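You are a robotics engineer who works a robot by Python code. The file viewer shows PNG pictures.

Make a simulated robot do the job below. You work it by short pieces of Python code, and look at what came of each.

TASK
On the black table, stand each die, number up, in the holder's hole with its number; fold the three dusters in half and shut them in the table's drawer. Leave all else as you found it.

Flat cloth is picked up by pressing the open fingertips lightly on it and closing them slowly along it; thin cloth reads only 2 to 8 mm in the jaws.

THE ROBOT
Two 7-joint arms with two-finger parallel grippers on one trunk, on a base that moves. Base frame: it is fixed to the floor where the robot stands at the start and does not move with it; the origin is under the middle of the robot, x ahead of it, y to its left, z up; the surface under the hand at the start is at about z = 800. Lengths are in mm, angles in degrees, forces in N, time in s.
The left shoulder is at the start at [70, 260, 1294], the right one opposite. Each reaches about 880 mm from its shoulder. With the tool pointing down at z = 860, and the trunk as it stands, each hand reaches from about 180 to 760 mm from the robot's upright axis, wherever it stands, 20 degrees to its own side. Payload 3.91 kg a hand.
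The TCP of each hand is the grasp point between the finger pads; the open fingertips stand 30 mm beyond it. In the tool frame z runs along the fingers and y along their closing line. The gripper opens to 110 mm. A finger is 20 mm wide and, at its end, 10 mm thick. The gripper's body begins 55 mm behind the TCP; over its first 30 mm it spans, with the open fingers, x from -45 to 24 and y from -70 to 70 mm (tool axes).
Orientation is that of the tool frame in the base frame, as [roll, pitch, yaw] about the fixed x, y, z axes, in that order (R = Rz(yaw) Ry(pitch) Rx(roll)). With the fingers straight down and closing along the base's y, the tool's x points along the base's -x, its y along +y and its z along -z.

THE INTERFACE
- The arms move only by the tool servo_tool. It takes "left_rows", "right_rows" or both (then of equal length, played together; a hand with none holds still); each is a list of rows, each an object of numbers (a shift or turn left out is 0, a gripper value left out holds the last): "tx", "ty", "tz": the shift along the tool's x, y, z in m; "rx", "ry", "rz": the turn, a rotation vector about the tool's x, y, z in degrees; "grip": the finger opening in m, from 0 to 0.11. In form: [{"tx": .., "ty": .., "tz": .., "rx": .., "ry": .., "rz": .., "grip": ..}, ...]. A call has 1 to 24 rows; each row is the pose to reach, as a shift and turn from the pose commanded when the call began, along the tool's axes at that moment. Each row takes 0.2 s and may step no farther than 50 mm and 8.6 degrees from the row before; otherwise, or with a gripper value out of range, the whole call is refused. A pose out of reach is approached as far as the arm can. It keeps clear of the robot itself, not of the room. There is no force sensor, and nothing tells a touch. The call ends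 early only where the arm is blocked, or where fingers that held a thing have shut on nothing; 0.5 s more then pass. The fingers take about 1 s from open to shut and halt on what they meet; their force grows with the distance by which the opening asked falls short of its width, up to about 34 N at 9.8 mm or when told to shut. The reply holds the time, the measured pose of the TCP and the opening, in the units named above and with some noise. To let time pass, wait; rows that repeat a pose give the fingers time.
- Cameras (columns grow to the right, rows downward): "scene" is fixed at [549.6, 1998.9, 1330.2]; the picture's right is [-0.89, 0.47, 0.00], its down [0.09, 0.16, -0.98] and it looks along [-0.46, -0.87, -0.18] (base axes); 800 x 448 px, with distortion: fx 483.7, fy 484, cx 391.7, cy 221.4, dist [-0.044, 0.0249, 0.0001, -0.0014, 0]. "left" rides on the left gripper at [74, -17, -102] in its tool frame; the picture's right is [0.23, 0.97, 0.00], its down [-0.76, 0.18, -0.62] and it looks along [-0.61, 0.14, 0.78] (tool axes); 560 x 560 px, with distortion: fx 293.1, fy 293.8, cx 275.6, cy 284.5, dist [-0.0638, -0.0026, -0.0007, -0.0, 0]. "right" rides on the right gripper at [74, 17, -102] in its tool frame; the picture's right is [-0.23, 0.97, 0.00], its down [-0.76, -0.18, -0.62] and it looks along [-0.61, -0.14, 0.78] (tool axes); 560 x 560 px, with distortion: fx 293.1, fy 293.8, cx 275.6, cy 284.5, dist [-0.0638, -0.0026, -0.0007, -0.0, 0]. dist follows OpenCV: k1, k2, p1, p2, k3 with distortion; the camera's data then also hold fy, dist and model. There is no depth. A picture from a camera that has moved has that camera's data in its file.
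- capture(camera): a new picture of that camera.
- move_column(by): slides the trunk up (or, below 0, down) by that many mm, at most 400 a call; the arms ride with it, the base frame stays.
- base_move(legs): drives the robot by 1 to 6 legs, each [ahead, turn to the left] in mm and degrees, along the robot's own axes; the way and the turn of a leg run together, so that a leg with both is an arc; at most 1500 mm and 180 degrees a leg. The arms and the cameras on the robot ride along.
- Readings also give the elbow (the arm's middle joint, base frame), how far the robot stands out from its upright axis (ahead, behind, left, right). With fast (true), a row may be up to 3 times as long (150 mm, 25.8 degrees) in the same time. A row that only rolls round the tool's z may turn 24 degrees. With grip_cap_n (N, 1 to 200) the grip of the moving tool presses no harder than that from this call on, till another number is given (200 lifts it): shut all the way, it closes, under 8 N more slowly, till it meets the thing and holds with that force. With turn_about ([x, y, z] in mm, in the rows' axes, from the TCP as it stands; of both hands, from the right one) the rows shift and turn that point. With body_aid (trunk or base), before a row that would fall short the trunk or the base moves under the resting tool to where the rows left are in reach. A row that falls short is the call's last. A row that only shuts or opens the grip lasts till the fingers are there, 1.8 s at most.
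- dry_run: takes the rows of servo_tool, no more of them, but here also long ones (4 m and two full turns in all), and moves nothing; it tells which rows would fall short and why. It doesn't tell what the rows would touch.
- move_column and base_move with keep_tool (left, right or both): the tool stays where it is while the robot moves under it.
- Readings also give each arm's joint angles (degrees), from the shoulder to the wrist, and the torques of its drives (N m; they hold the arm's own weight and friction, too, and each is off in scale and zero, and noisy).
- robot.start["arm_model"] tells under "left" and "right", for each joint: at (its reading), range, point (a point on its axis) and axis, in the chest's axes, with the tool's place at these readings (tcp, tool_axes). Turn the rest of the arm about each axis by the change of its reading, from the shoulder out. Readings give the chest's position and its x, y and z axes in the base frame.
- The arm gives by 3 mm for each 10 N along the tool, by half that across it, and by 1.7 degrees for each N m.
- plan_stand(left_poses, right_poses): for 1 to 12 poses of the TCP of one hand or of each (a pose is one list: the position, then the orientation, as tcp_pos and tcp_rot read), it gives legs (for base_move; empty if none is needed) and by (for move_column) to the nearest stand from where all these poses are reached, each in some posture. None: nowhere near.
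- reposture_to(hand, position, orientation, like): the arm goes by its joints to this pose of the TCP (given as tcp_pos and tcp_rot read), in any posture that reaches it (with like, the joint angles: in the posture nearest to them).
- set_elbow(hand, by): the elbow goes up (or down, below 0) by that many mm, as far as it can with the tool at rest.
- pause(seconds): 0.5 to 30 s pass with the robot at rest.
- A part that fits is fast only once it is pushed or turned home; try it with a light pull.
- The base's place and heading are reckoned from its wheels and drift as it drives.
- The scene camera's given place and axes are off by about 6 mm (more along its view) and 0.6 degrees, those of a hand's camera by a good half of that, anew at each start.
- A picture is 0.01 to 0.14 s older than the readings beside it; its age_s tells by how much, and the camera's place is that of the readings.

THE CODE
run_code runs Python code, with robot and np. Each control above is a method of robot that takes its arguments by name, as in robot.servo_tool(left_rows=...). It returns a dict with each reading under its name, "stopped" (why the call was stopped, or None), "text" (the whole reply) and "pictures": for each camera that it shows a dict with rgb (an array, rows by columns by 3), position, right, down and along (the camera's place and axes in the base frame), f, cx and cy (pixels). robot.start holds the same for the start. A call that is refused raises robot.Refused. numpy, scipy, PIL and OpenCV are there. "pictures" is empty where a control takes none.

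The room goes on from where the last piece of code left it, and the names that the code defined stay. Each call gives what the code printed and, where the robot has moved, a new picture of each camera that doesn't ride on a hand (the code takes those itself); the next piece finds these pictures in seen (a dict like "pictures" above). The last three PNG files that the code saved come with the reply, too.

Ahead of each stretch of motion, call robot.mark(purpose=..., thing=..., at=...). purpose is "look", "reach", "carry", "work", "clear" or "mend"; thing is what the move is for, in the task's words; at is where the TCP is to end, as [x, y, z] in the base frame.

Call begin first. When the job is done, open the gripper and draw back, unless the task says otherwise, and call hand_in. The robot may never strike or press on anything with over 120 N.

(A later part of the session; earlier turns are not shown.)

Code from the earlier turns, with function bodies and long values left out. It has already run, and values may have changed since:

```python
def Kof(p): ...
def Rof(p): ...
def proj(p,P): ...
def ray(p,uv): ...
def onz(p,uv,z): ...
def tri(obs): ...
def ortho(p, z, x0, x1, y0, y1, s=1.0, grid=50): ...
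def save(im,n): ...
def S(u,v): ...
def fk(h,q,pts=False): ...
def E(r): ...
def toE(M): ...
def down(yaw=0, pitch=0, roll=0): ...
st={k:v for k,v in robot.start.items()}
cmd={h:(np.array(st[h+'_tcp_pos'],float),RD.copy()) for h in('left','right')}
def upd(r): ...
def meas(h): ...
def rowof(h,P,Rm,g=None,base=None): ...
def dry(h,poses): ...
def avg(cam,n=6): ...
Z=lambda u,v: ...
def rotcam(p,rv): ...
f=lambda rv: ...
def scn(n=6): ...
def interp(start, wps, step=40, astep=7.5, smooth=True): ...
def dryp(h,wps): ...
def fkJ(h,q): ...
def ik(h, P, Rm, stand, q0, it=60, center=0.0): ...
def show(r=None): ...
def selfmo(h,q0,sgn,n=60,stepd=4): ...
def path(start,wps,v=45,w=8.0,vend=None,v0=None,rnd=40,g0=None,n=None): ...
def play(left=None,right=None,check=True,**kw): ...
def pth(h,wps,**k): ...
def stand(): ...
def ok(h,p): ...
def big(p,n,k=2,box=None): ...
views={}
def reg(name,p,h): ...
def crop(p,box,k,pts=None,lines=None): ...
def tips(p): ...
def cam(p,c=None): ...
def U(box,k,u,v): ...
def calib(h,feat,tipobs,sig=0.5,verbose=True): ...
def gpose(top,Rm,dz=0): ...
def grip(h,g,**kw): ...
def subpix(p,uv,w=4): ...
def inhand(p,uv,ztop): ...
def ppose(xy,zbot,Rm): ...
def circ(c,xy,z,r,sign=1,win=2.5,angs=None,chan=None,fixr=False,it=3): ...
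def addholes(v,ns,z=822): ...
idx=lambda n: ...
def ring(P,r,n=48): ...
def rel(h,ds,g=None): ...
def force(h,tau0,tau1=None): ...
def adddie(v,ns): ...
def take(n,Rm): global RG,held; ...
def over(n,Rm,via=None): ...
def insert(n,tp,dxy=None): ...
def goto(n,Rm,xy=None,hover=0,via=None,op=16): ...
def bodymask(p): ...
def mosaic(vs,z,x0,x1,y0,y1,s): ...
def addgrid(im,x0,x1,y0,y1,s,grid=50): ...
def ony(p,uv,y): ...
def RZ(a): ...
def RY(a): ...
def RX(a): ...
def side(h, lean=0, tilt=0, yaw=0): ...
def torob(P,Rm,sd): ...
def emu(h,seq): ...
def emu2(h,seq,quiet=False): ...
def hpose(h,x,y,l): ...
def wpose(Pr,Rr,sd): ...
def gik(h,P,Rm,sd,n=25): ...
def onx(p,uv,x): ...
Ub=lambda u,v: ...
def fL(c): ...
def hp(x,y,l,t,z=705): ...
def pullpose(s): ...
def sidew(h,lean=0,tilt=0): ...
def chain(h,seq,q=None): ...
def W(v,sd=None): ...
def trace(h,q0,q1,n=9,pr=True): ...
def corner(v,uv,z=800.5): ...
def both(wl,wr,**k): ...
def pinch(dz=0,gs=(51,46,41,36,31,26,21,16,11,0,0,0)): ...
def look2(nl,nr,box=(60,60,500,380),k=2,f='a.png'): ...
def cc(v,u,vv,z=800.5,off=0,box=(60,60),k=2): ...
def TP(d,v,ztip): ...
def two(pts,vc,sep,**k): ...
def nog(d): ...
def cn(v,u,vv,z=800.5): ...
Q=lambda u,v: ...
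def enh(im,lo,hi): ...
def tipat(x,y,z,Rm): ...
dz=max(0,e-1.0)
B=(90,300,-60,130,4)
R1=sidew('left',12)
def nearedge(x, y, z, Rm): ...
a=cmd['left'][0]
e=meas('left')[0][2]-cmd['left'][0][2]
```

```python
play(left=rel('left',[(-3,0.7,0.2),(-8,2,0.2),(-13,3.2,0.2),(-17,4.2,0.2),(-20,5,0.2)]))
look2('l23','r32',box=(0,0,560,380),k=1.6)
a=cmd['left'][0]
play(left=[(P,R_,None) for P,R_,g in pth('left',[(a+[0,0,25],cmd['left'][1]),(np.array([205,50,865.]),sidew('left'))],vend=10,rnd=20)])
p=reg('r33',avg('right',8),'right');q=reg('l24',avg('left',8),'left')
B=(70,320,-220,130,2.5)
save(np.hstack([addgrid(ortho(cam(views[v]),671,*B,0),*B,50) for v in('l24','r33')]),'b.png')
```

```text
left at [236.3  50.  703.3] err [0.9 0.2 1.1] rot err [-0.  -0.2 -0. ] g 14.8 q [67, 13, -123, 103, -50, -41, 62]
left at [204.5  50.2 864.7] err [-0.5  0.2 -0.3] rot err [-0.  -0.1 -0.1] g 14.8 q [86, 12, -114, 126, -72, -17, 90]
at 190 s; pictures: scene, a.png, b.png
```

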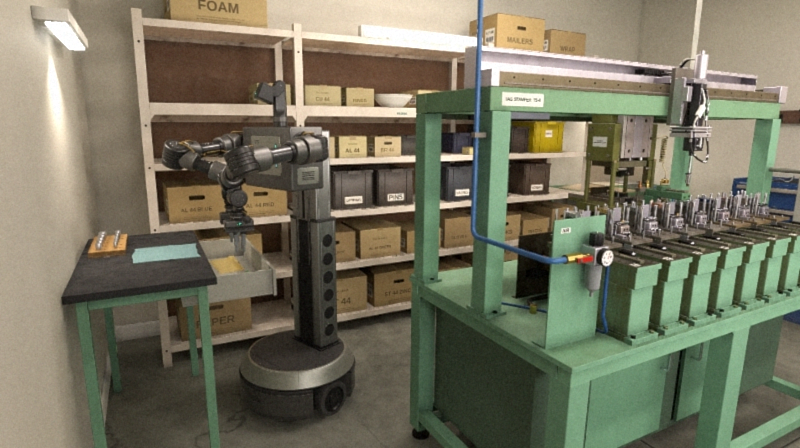

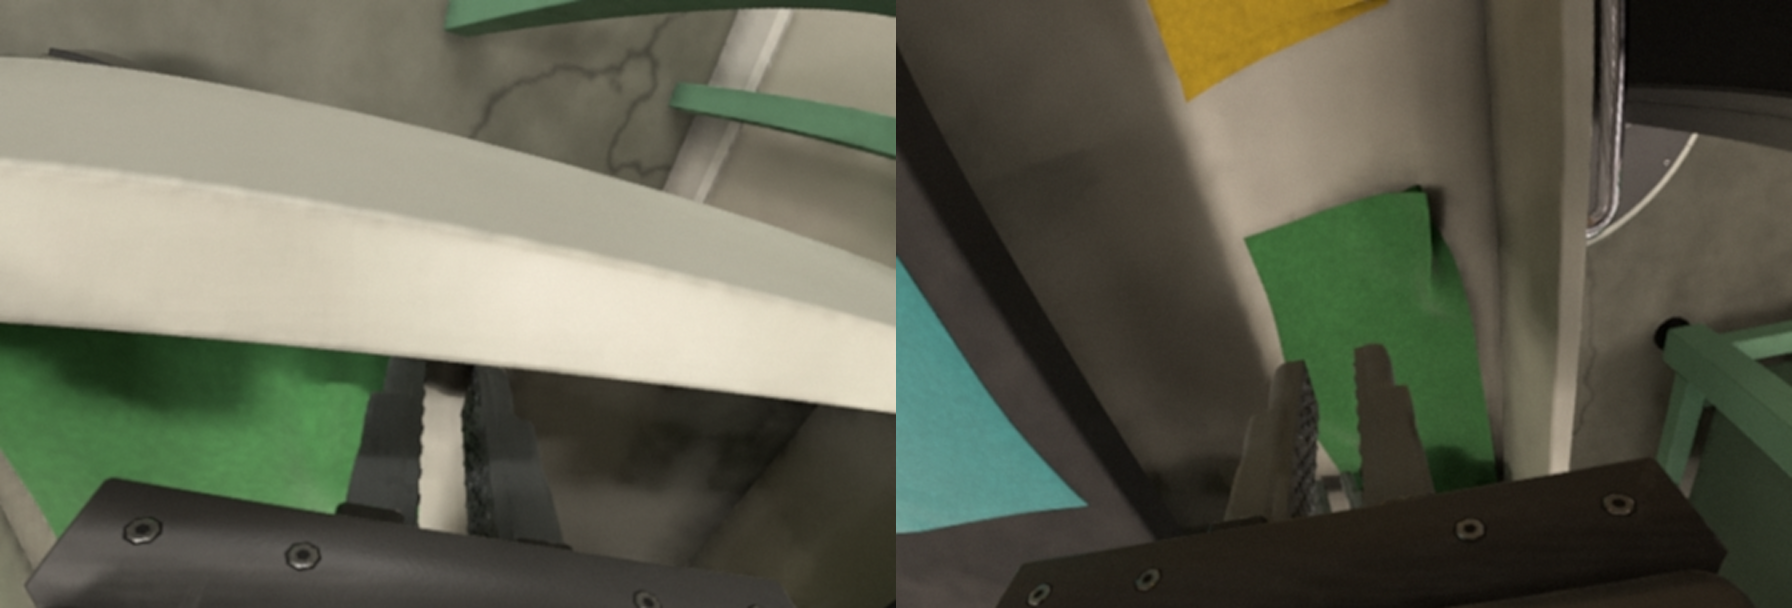

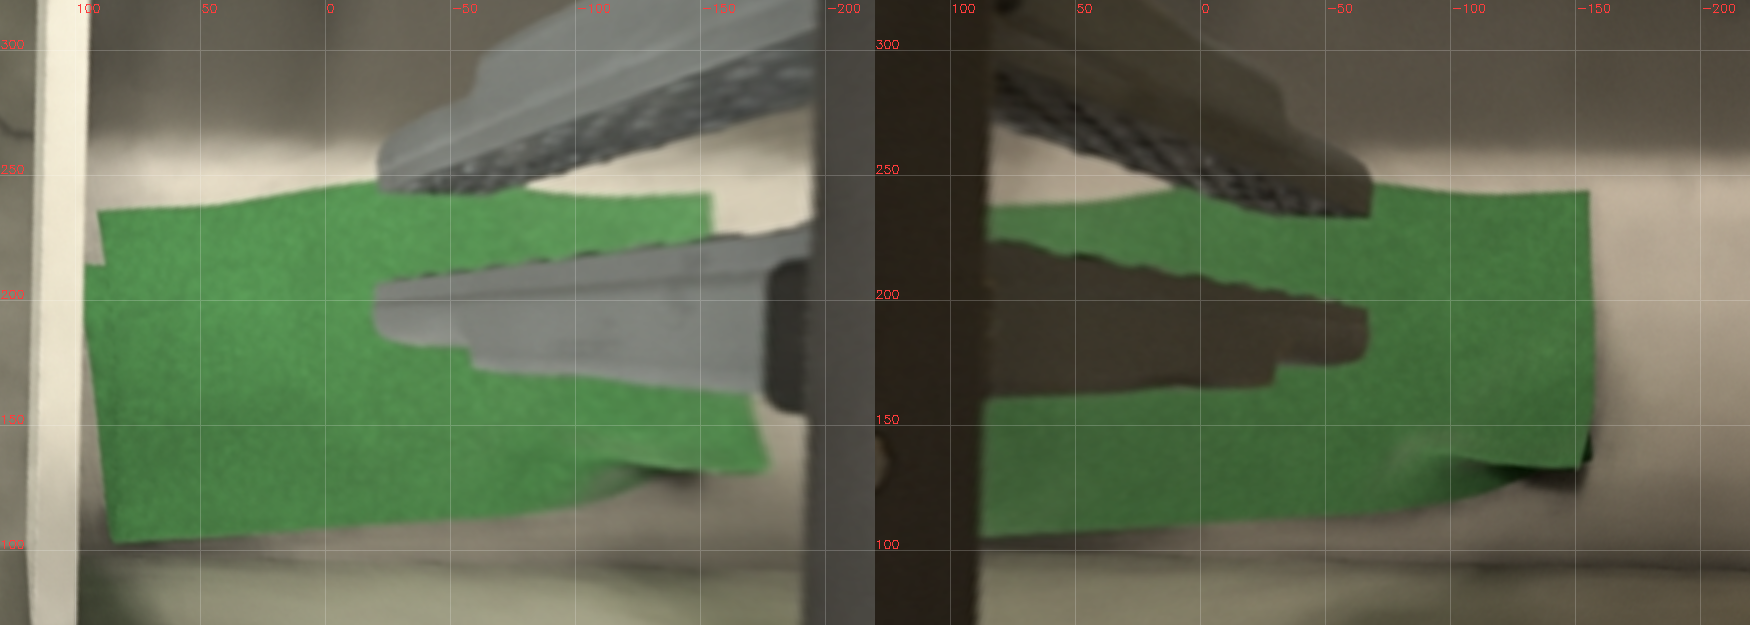

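```python
robot.mark(purpose='reach',thing='blue duster',at=[478,-108,925])
r=robot.base_move(legs=[[0,-21]]);upd(r);show()
for h in cmd: cmd[h]=meas(h)
look2('l25','r34',box=(0,0,560,380),k=1.6,f='c.png')
GY=-2.6
gl=np.array([479,-108,925.]);gr=np.array([470,-313,925.])
play(**both([(gl,side('left',yaw=GY),37)],[(gr,side('right',yaw=GY),37)],vend=12))
look2('l26','r35',box=(0,0,560,380),k=1.6)
B=(300,640,-390,-30,2.4)
save(np.hstack([addgrid(ortho(cam(views[v]),800.5,*B,0),*B,50) for v in('l26','r35')]),'b.png')
```

```text
left [267.5, -69.9, 864.5] [180.0, 0.0, 67.4] g 14.8 q [86.4, 12.1, -113.5, 125.5, -71.8, -16.8, 89.6] elb [363.0, 130.0, 1207.0]
right [186.9, -238.0, 865.3] [-179.9, 0.1, -112.6] g 15.1 q [88.0, -5.8, -118.6, 132.1, -69.6, -20.2, 156.6] elb [355.0, -376.0, 1215.0]
base [-85.9, -175.9, -0.8] chest [-85.0, -176.5, 1243.0] clock 192.4 stopped None
left at [ 478.7 -107.6  924.9] err [-0.3  0.4 -0.1] rot err [ 0.1 -0.   0.1] g 35.6 q [96, 6, -113, 79, -69, 10, 73]
right at [ 470.  -312.8  925.5] err [0.  0.2 0.5] rot err [-0.2 -0.2  0. ] g 37.1 q [100, 12, -120, 88, -63, 10, 78]
at 195 s; pictures: scene, c.png, a.png, b.png
```

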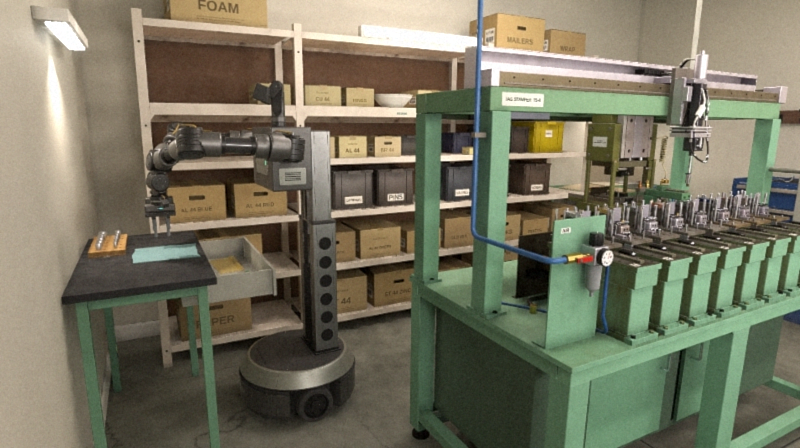

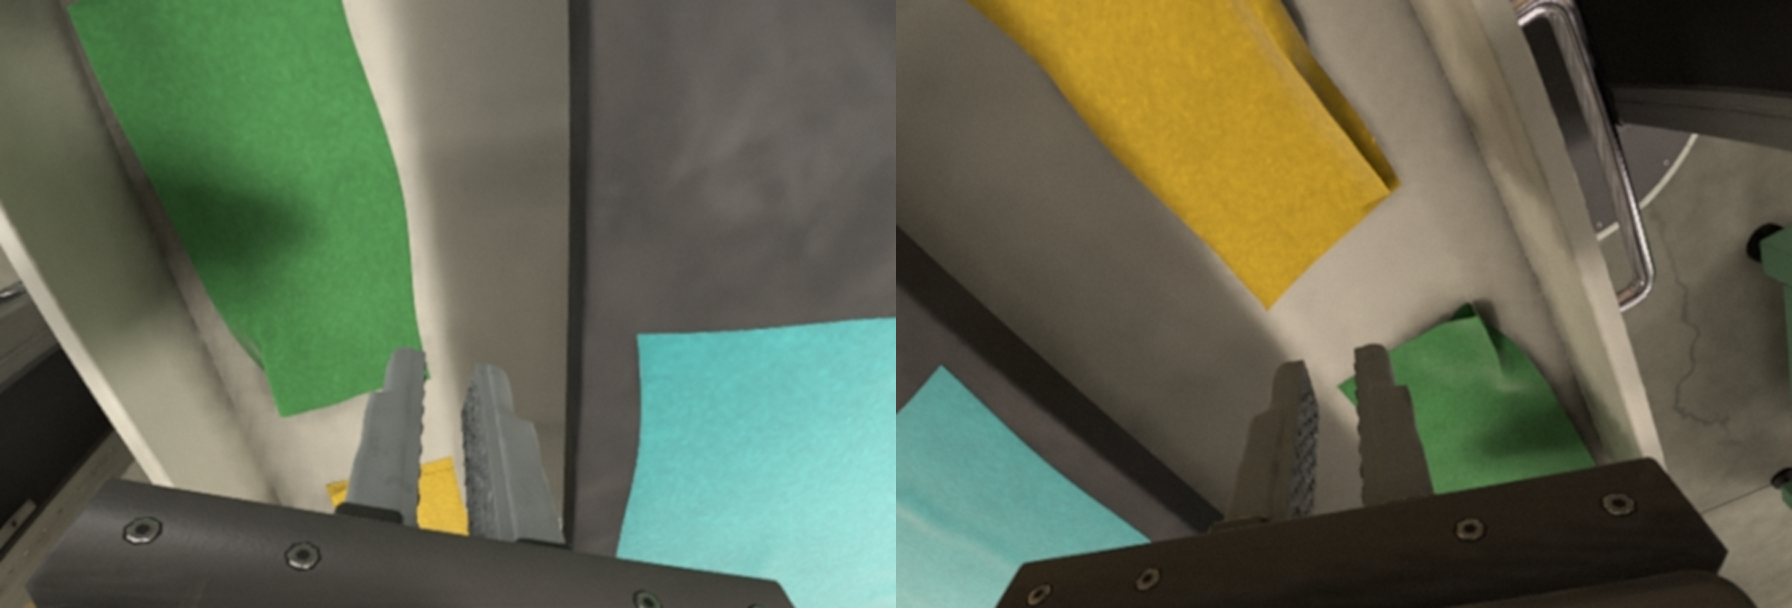

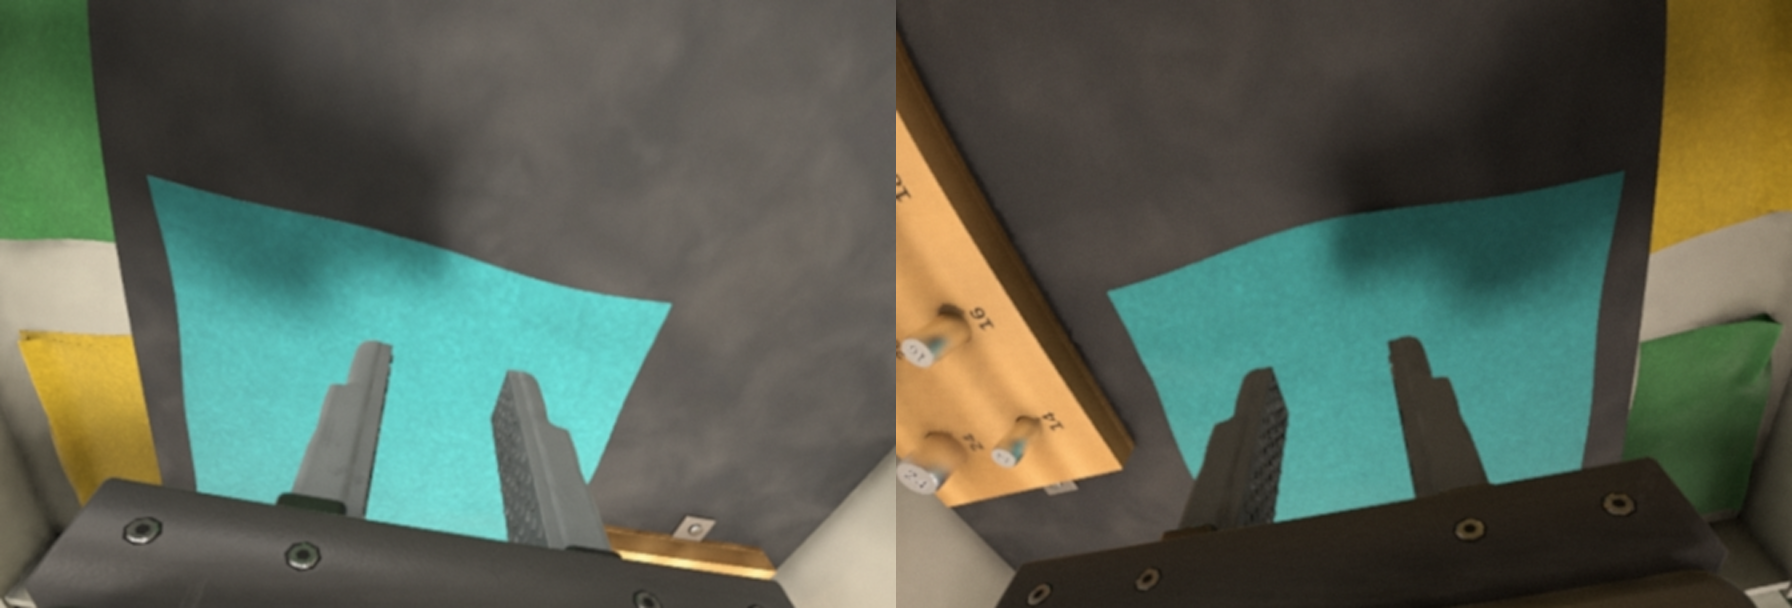

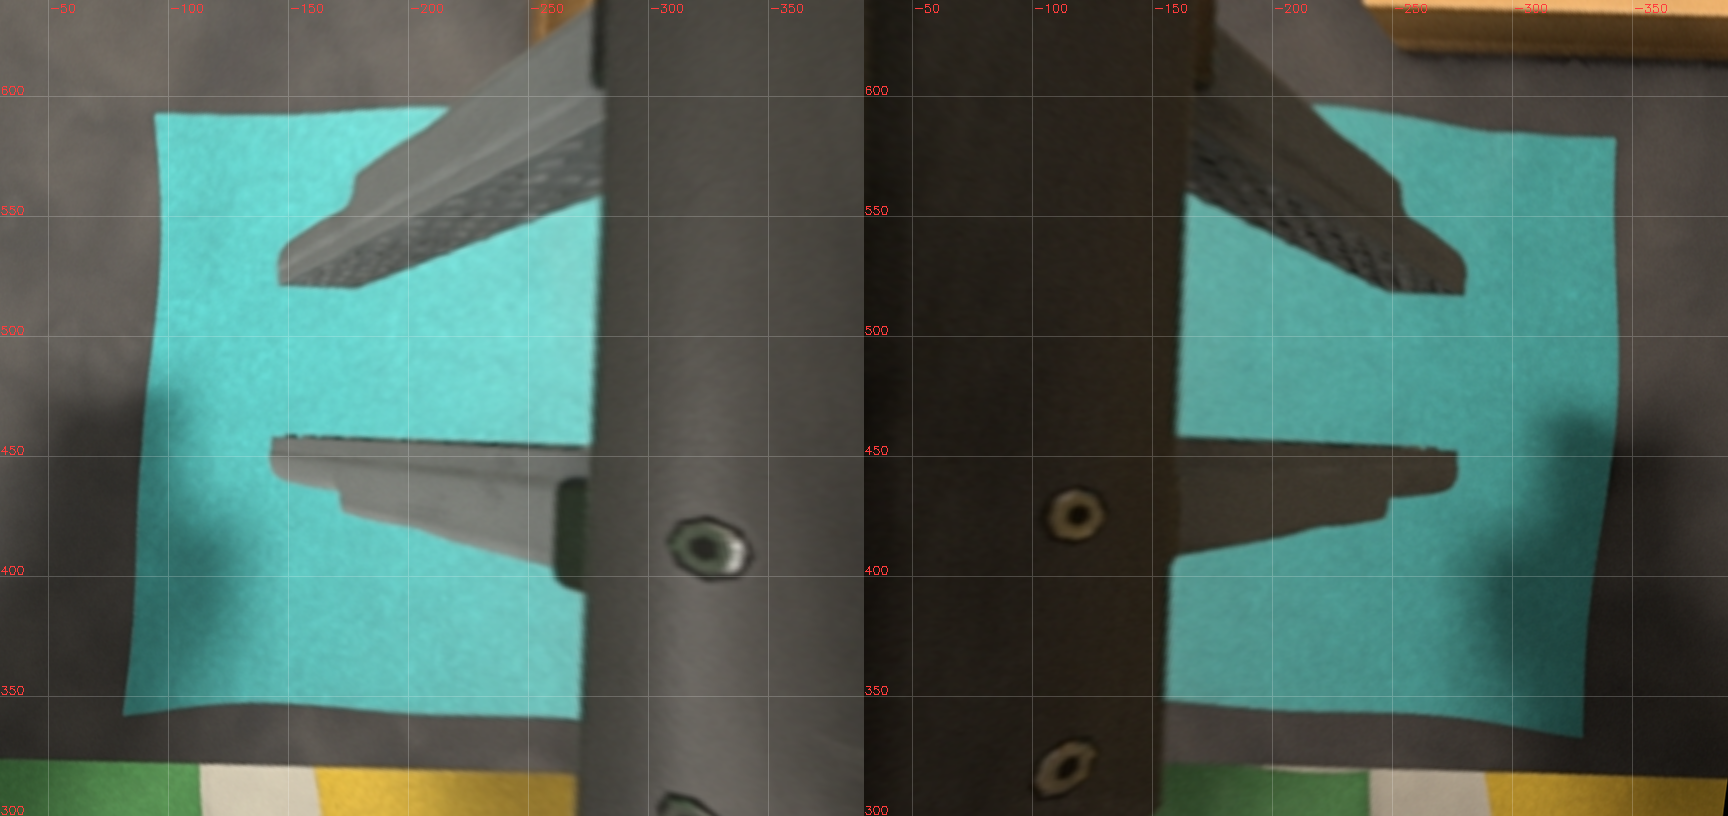

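```python
print('gap',cn('r34',1268,310,671).round(),cn('r34',1338,385,671).round(),cn('r34',1399,186,671).round())
PL=np.array([480.0,-114.0,828.3]);PR=np.array([470.8,-321.0,828.3]);GY=-2.6
RL,RR=side('left',yaw=GY),side('right',yaw=GY)
play(**both([(PL+[0,0,35],RL,37),(PL,RL,37)],[(PR+[0,0,35],RR,37),(PR,RR,37)],vend=3,rnd=30))
robot.mark(purpose='work',thing='blue duster',at=PL.tolist())
pinch(0,(31,24,15,0))
look2('l27','r36',box=(0,0,560,380),k=1.6)
B=(300,640,-390,-30,2.4)
save(np.hstack([addgrid(ortho(cam(views[v]),800.5,*B,0),*B,50) for v in('l27','r36')]),'b.png')
```

```text
gap [ 247. -232.  671.] [ 244. -159.  671.] [ 137. -245.  671.]
left at [ 480.2 -113.4  831.3] err [0.2 0.6 3. ] rot err [ 0.1 -0.2  0.1] g 35.6 q [86, 2, -117, 69, -63, 5, 67]
right at [ 470.6 -321.2  831.5] err [-0.2 -0.2  3.2] rot err [-0.3 -0.3 -0.1] g 36.7 q [89, 11, -123, 79, -57, 5, 72]
left at [ 479.  -113.5  831.3] err [-1.   0.5  3. ] rot err [-0.1 -0.3  0.2] g 1.8 q [86, 2, -117, 69, -63, 5, 68]
right at [ 469.5 -320.9  831.5] err [-1.3  0.1  3.2] rot err [-0.3 -0.2 -0.2] g 1.8 q [89, 11, -123, 79, -58, 5, 73]
at 199 s; pictures: scene, a.png, b.png
```

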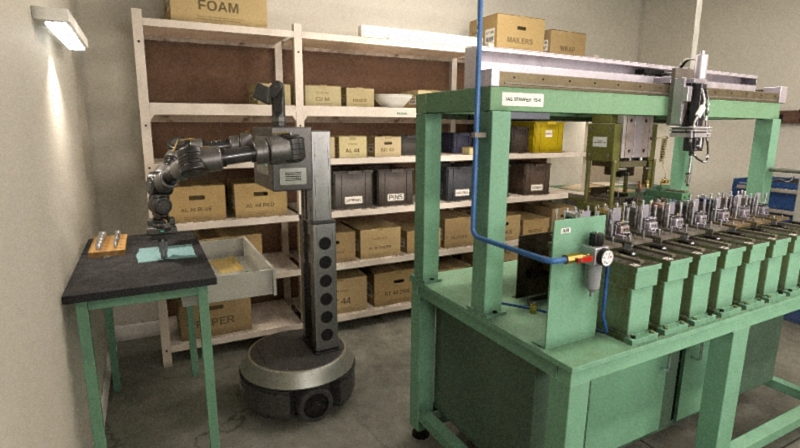

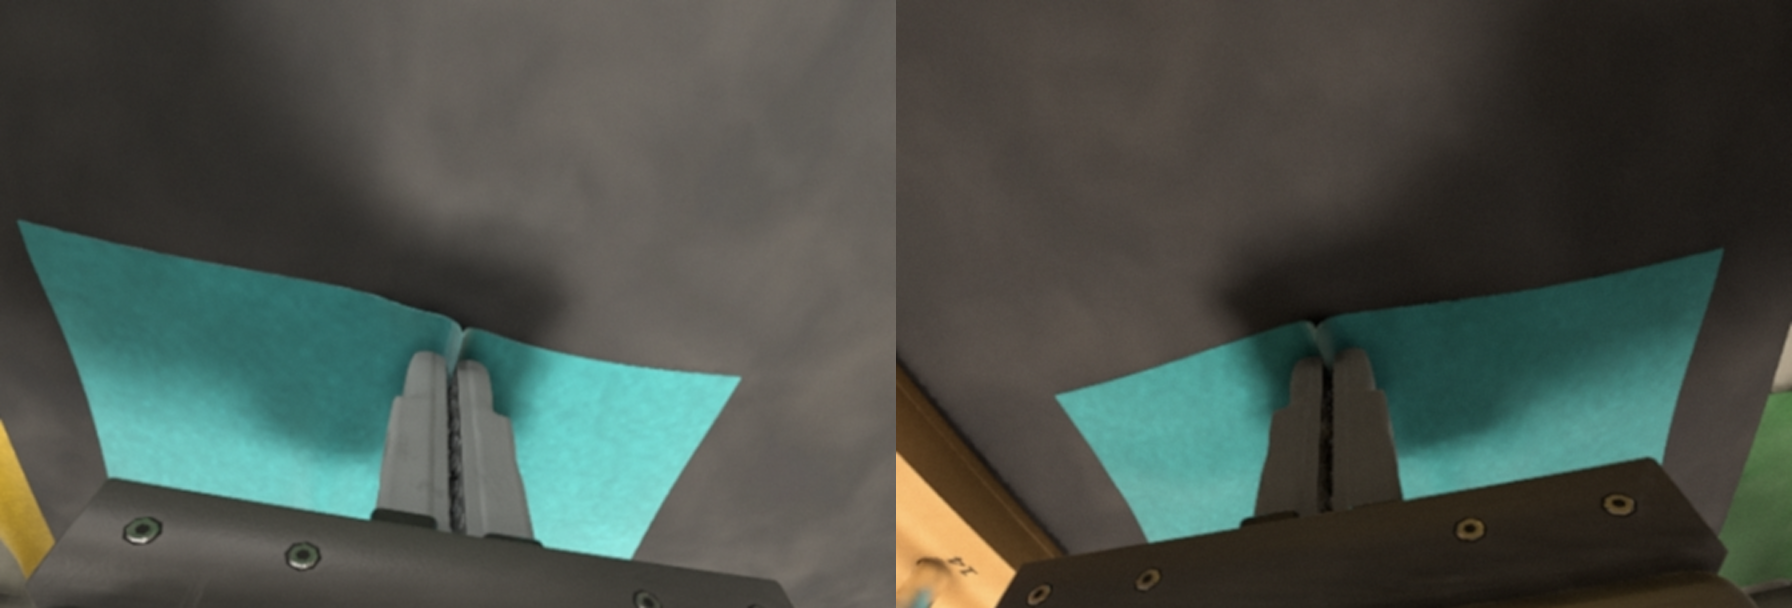

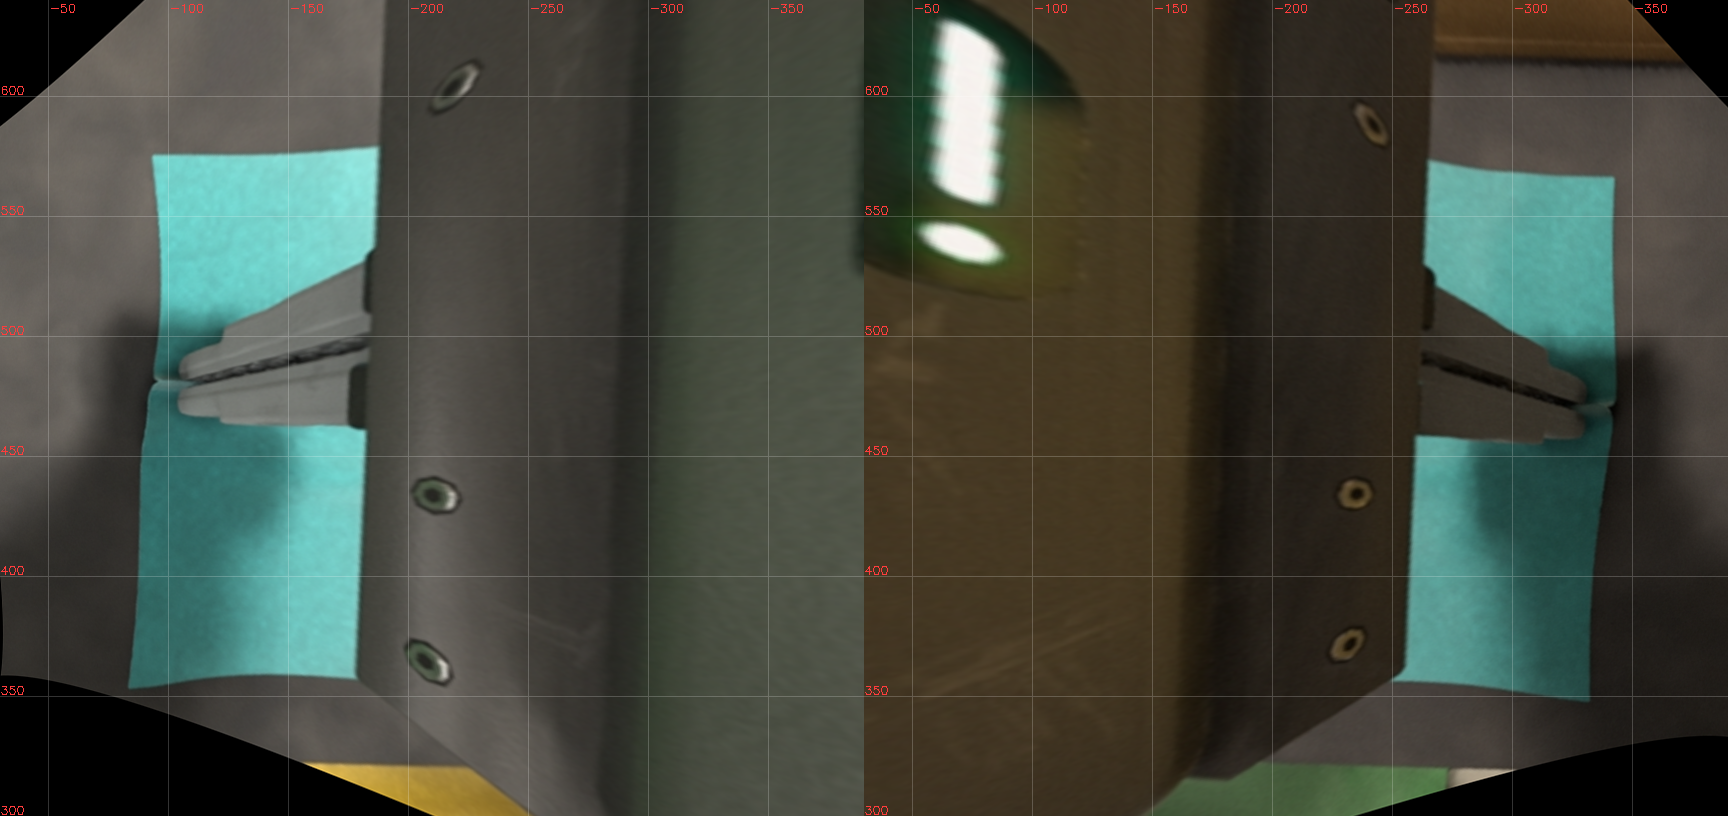

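```python
TY=-1.5;DX=RZ(TY)@np.array([1.,0,0]);DY=RZ(TY)@np.array([0,1.,0]);EDGE=np.array([319.8,-210,0.])
SEP=np.linalg.norm(PL-PR);VC=10.0
robot.mark(purpose='carry',thing='blue duster',at=TP(-134,VC+SEP/2,690).tolist())
wl=[(PL+[0,0,148],RL,None,25)];wr=[(PR+[0,0,148],RR,None,25)]
for d,z in((-30,948),(-26,850),(-16,816)):
    wl.append((TP(d,VC+SEP/2,z),sidew('left')));wr.append((TP(d,VC-SEP/2,z),sidew('right')))
mv=nog(both(wl,wr,v=28,v0=6,vend=4,rnd=50));print(len(mv['left']))
play(**mv)
look2('l28','r37',box=(0,0,560,380),k=1.6)
```

```text
18
left at [306.7 -95.6 845.8] err [-0.1  0.4 -0.2] rot err [-0.1  0.  -0.1] g 1.8 q [88, 8, -119, 114, -64, -13, 102]
right at [ 300.6 -303.5  846. ] err [-0.8 -0.3  0. ] rot err [-0.3  0.   0.1] g 1.8 q [89, 13, -120, 118, -64, -15, 102]
at 203 s; pictures: scene, a.png
```

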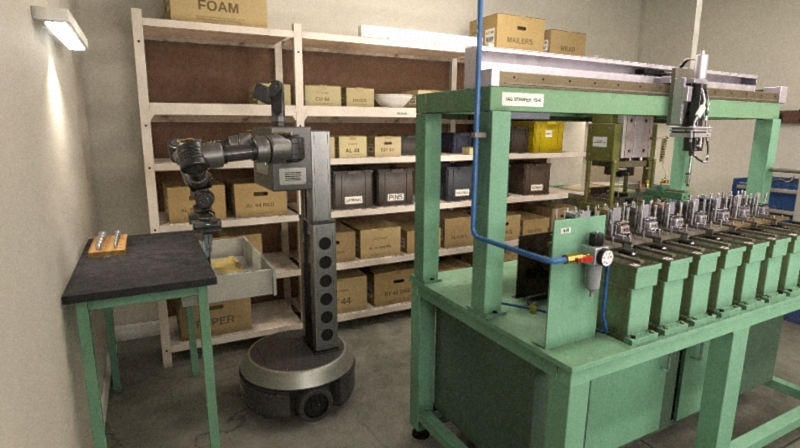

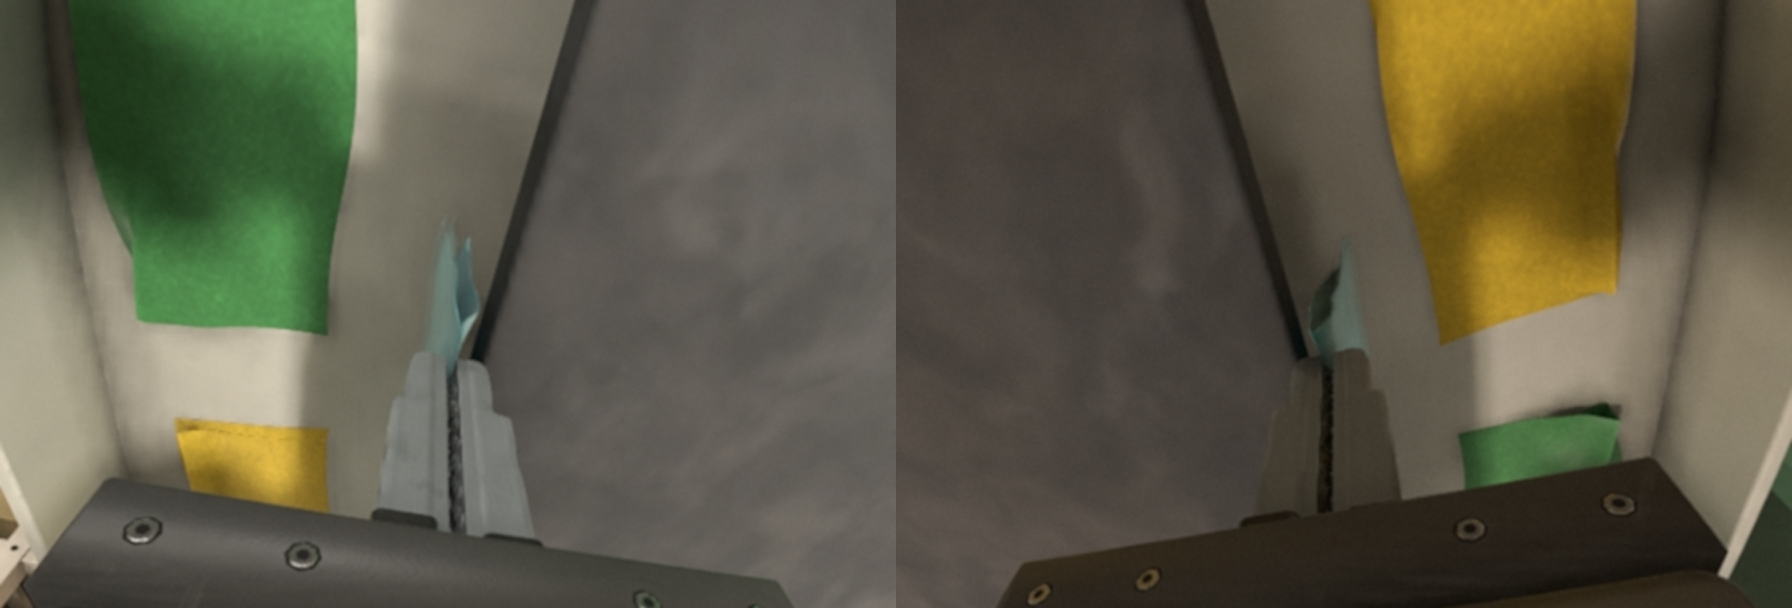

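```python
p=reg('r37',avg('right',10),'right');q=reg('l28',avg('left',10),'left')
save(np.vstack([enh(crop(cam(p),(335,235,475,310),9),20,190),enh(crop(cam(views['r35']),(440,180,560,255),9),20,190)[:, :1080].repeat(1,0) if False else enh(crop(cam(views['r35']),(420,180,560,255),9),20,190)]),'a.png')
```

```text
at 204 s; pictures: a.png
```

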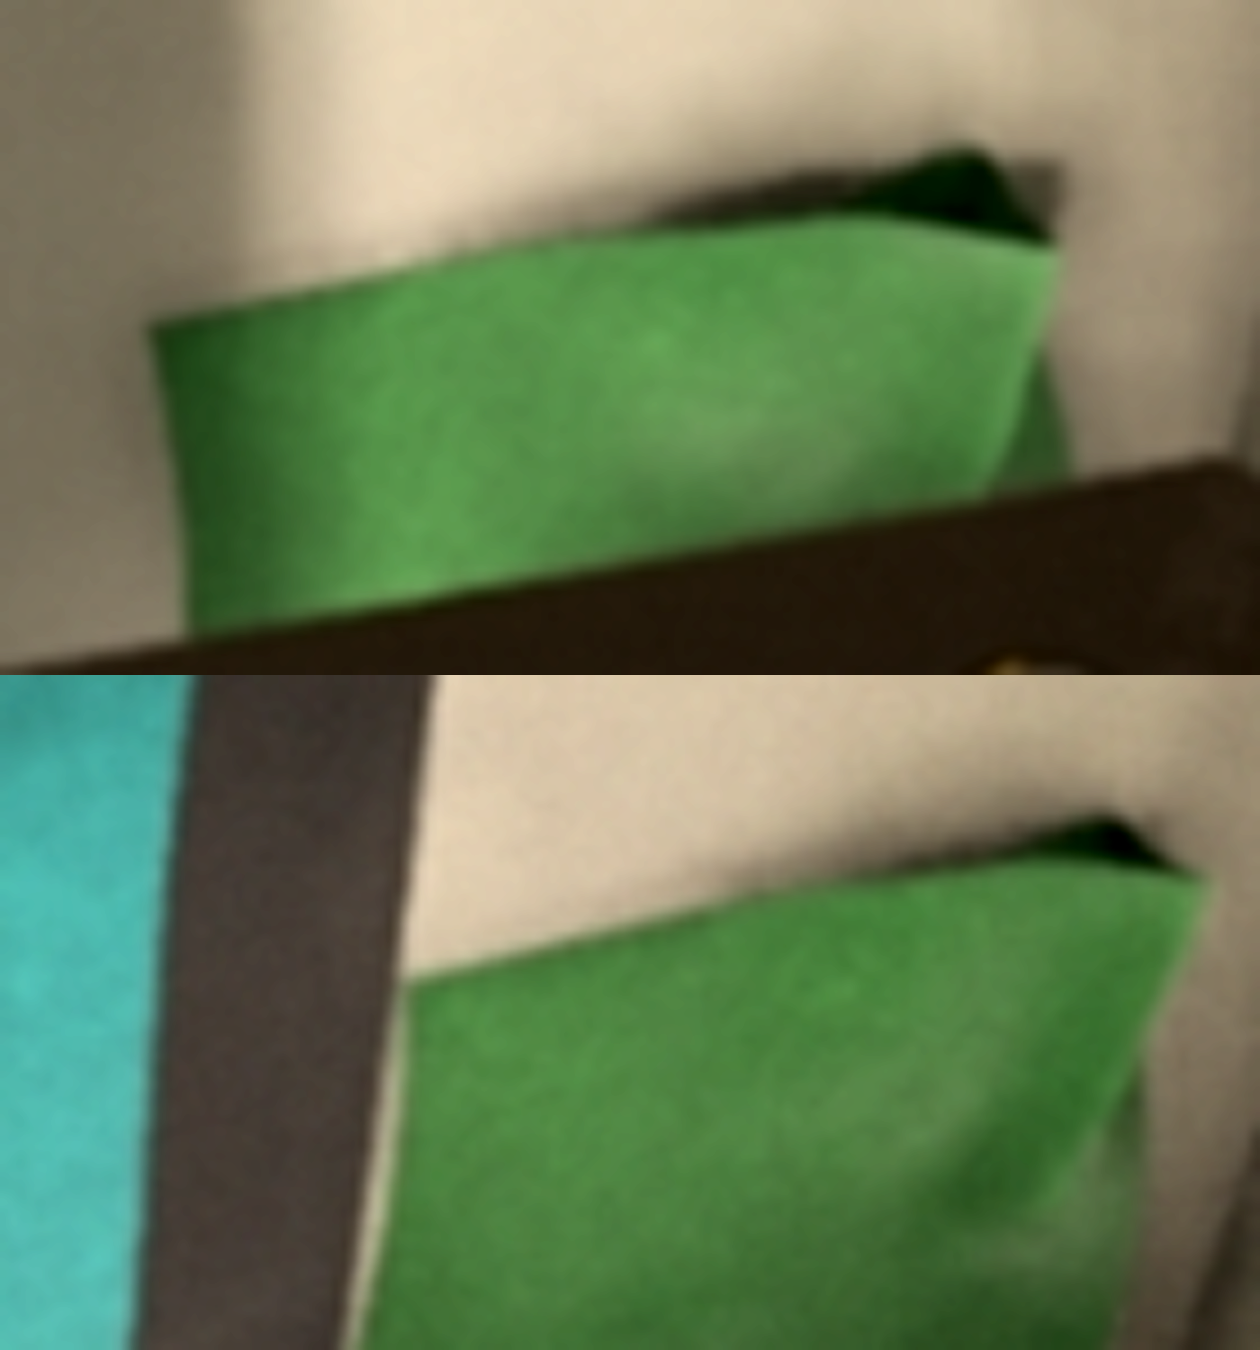

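```python
robot.mark(purpose='work',thing='blue duster',at=TP(-136,VC+SEP/2,692).tolist())
play(**nog(two([(-30,798),(-49,780),(-136,693)],VC,SEP,v=17,v0=6,vend=5,rnd=20)))
look2('l29','r38',box=(0,0,560,380),k=1.6)
```

```text
left at [186.3 -92.5 723.1] err [-0.5  0.4  0.1] rot err [-0.1  0.1 -0.1] g 1.8 q [68, 3, -127, 113, -62, -35, 108]
right at [ 181.2 -300.7  722.5] err [-0.2 -0.7 -0.5] rot err [-0.3  0.   0.1] g 1.8 q [67, 9, -127, 116, -63, -38, 107]
at 207 s; pictures: scene, a.png
```

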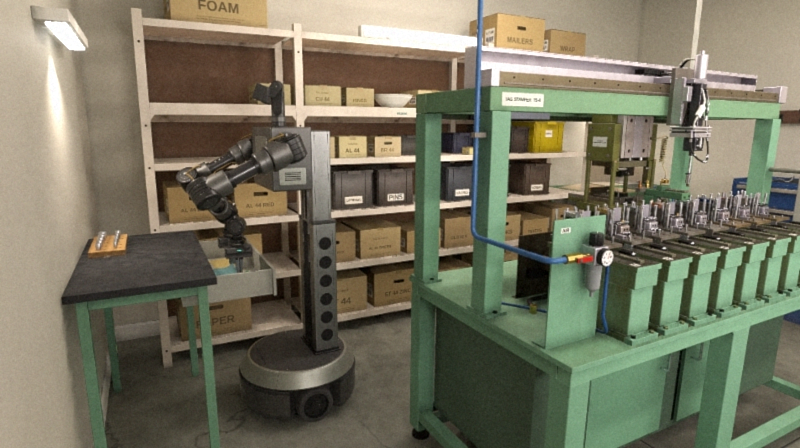

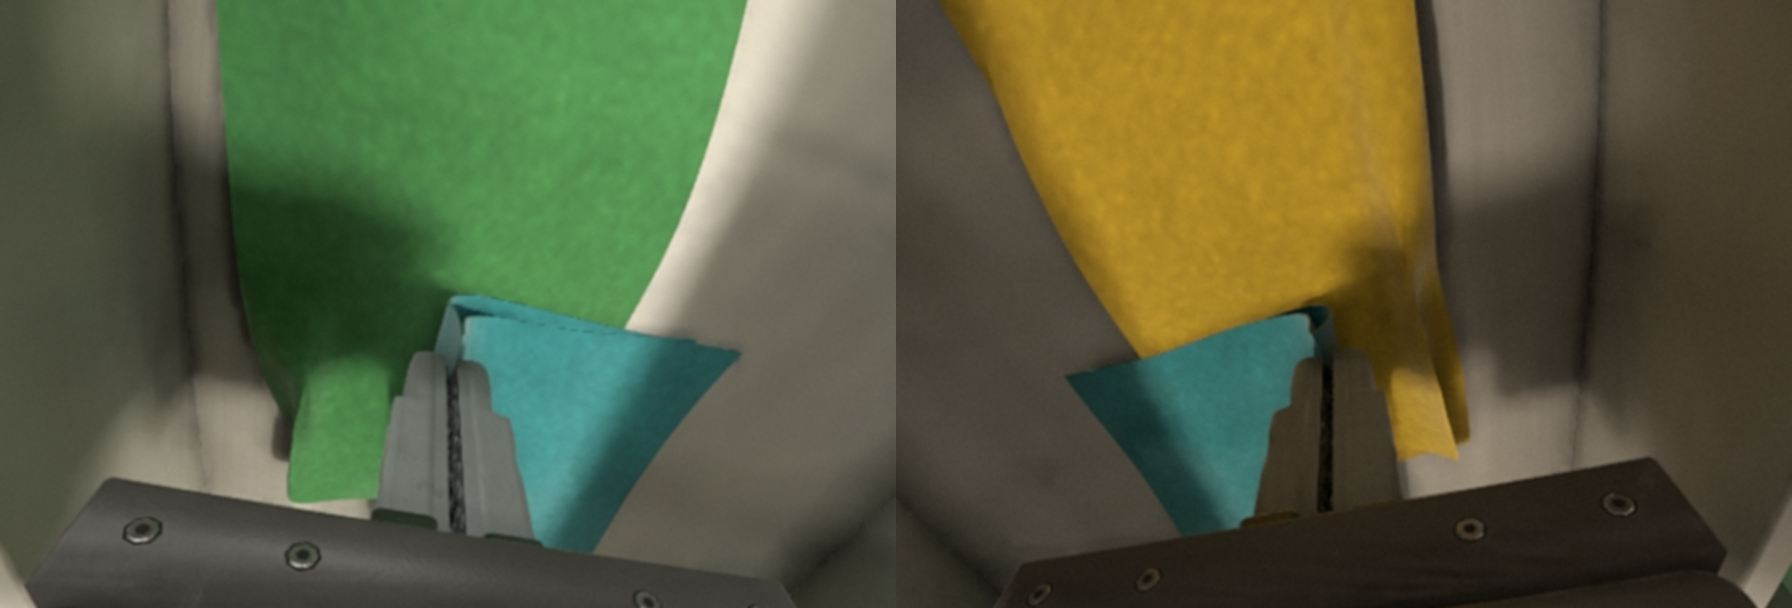

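```python
robot.mark(purpose='clear',thing='blue duster',at=TP(-130,VC+SEP/2,850).tolist())
play(**{h:[(cmd[h][0],cmd[h][1],15)] for h in cmd})
play(**nog(two([(-152,689,-3),(-170,693,-6),(-170,730,-6),(-140,835,0)],VC,SEP,v=30,v0=6,vend=10,rnd=14)))
look2('l30','r39',box=(0,0,560,380),k=1.6)
B=(70,320,-380,-20,2.5)
save(np.hstack([addgrid(ortho(cam(views[v]),673,*B,0),*B,50) for v in('l30','r39')]),'b.png')
sc=scn(4);save(crop(sc,(170,225,290,305),10),'s.png')
```

```text
left at [186.3 -92.5 722.8] err [-0.5  0.4 -0.2] rot err [-0.1  0.1 -0.1] g 14.8 q [68, 3, -127, 113, -62, -35, 108]
right at [ 181.4 -300.8  722.4] err [ 0.  -0.8 -0.6] rot err [-0.3  0.   0. ] g 14.8 q [67, 9, -127, 116, -63, -38, 107]
left at [182.7 -91.7 865.1] err [-0.1  1.1  0.1] rot err [-0.2  0.   0.1] g 14.8 q [88, -3, -121, 137, -69, -23, 135]
right at [ 176.7 -300.4  865.2] err [-0.7 -0.5  0.2] rot err [-0.2 -0.2 -0.2] g 14.8 q [88, 1, -123, 141, -69, -27, 136]
at 209 s; pictures: scene, a.png, b.png, s.png
```

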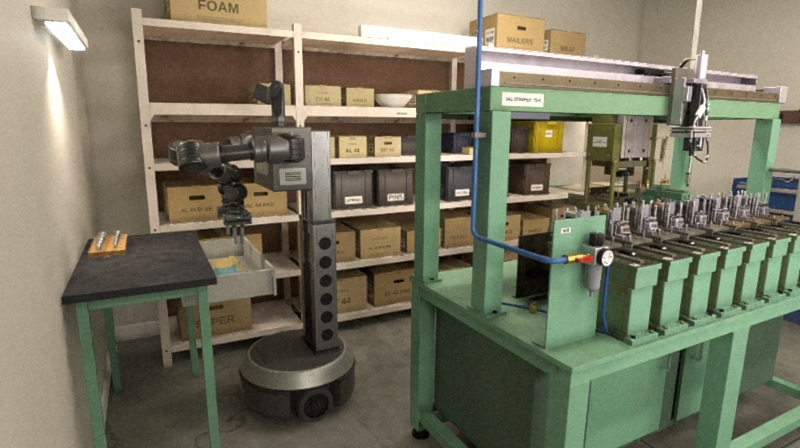

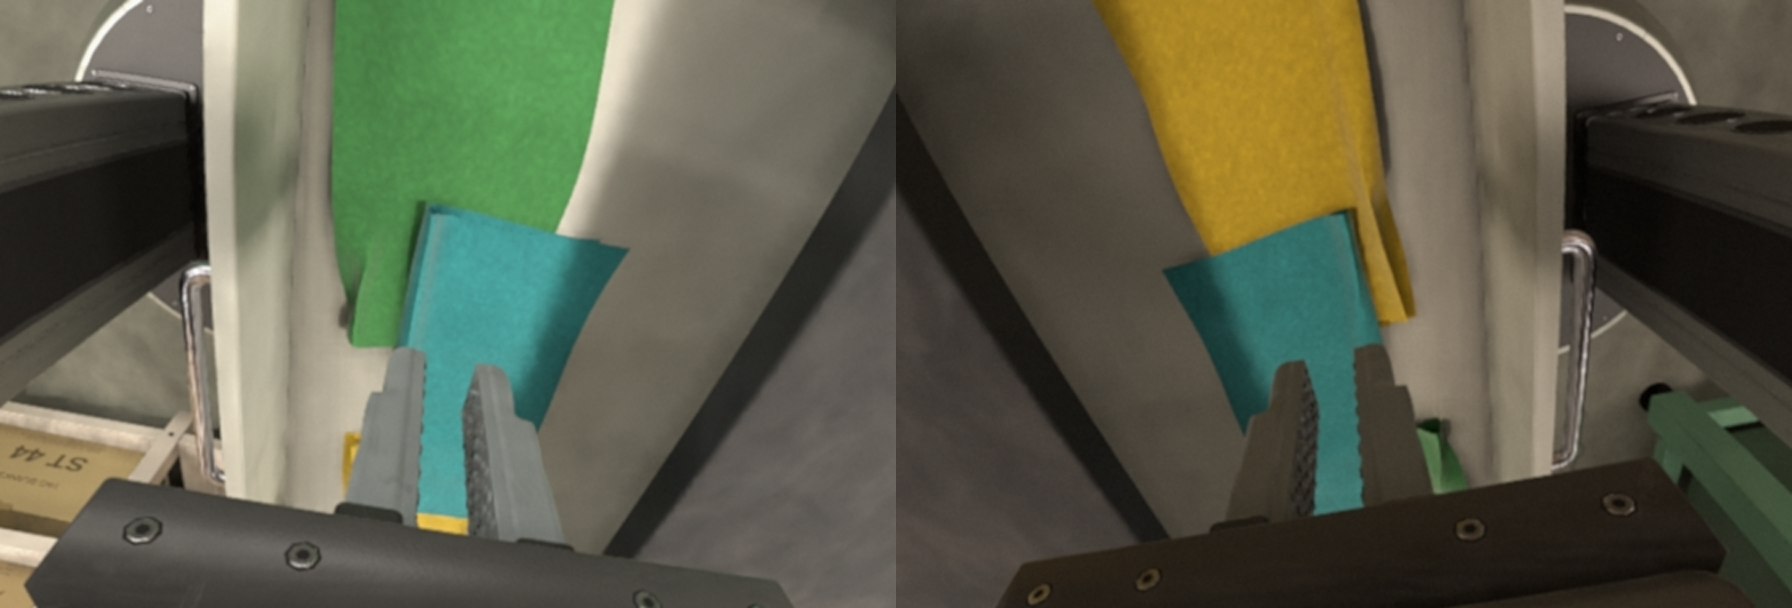

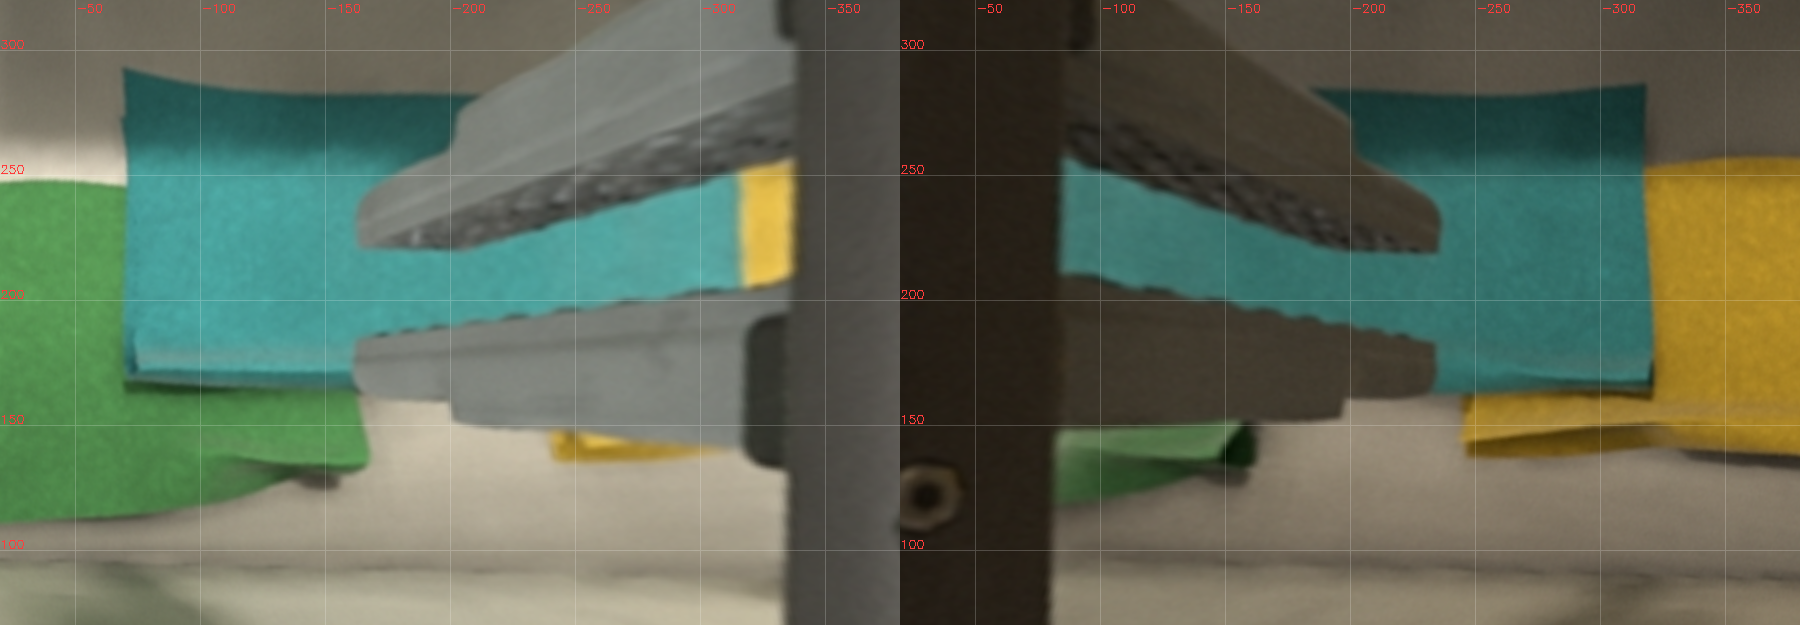

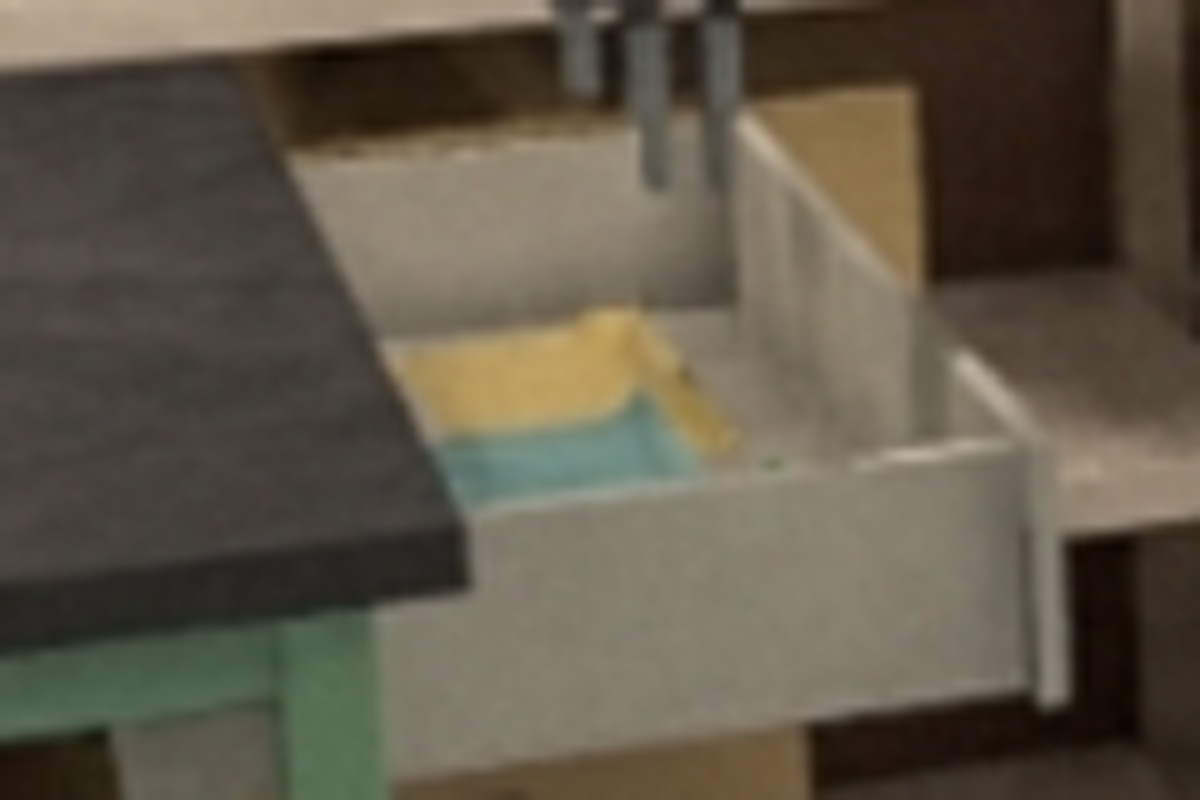

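```python
import inspect
print(stand())
print(st.keys())
```

```text
(-85.1, -175.5, np.float64(-0.716231561166417), 1242.6)
dict_keys(['stopped', 'text', 'clock', 'left_tcp_pos', 'left_tcp_rot', 'left_grip_width', 'left_joint angles', 'left_joint torques', 'left_elbow', 'right_tcp_pos', 'right_tcp_rot', 'right_grip_width', 'right_joint angles', 'right_joint torques', 'right_elbow', 'trunk travel left (down, up)', 'robot x, y, heading', 'stands out', 'chest position', 'chest axes', 'pictures', 'arm_model', 'left hand out of reach, approached as far as the arm can', "left joints allow a turn about the tool's z of", "right joints allow a turn about the tool's z of"])
at 209 s; pictures: none, as the robot has not moved
```

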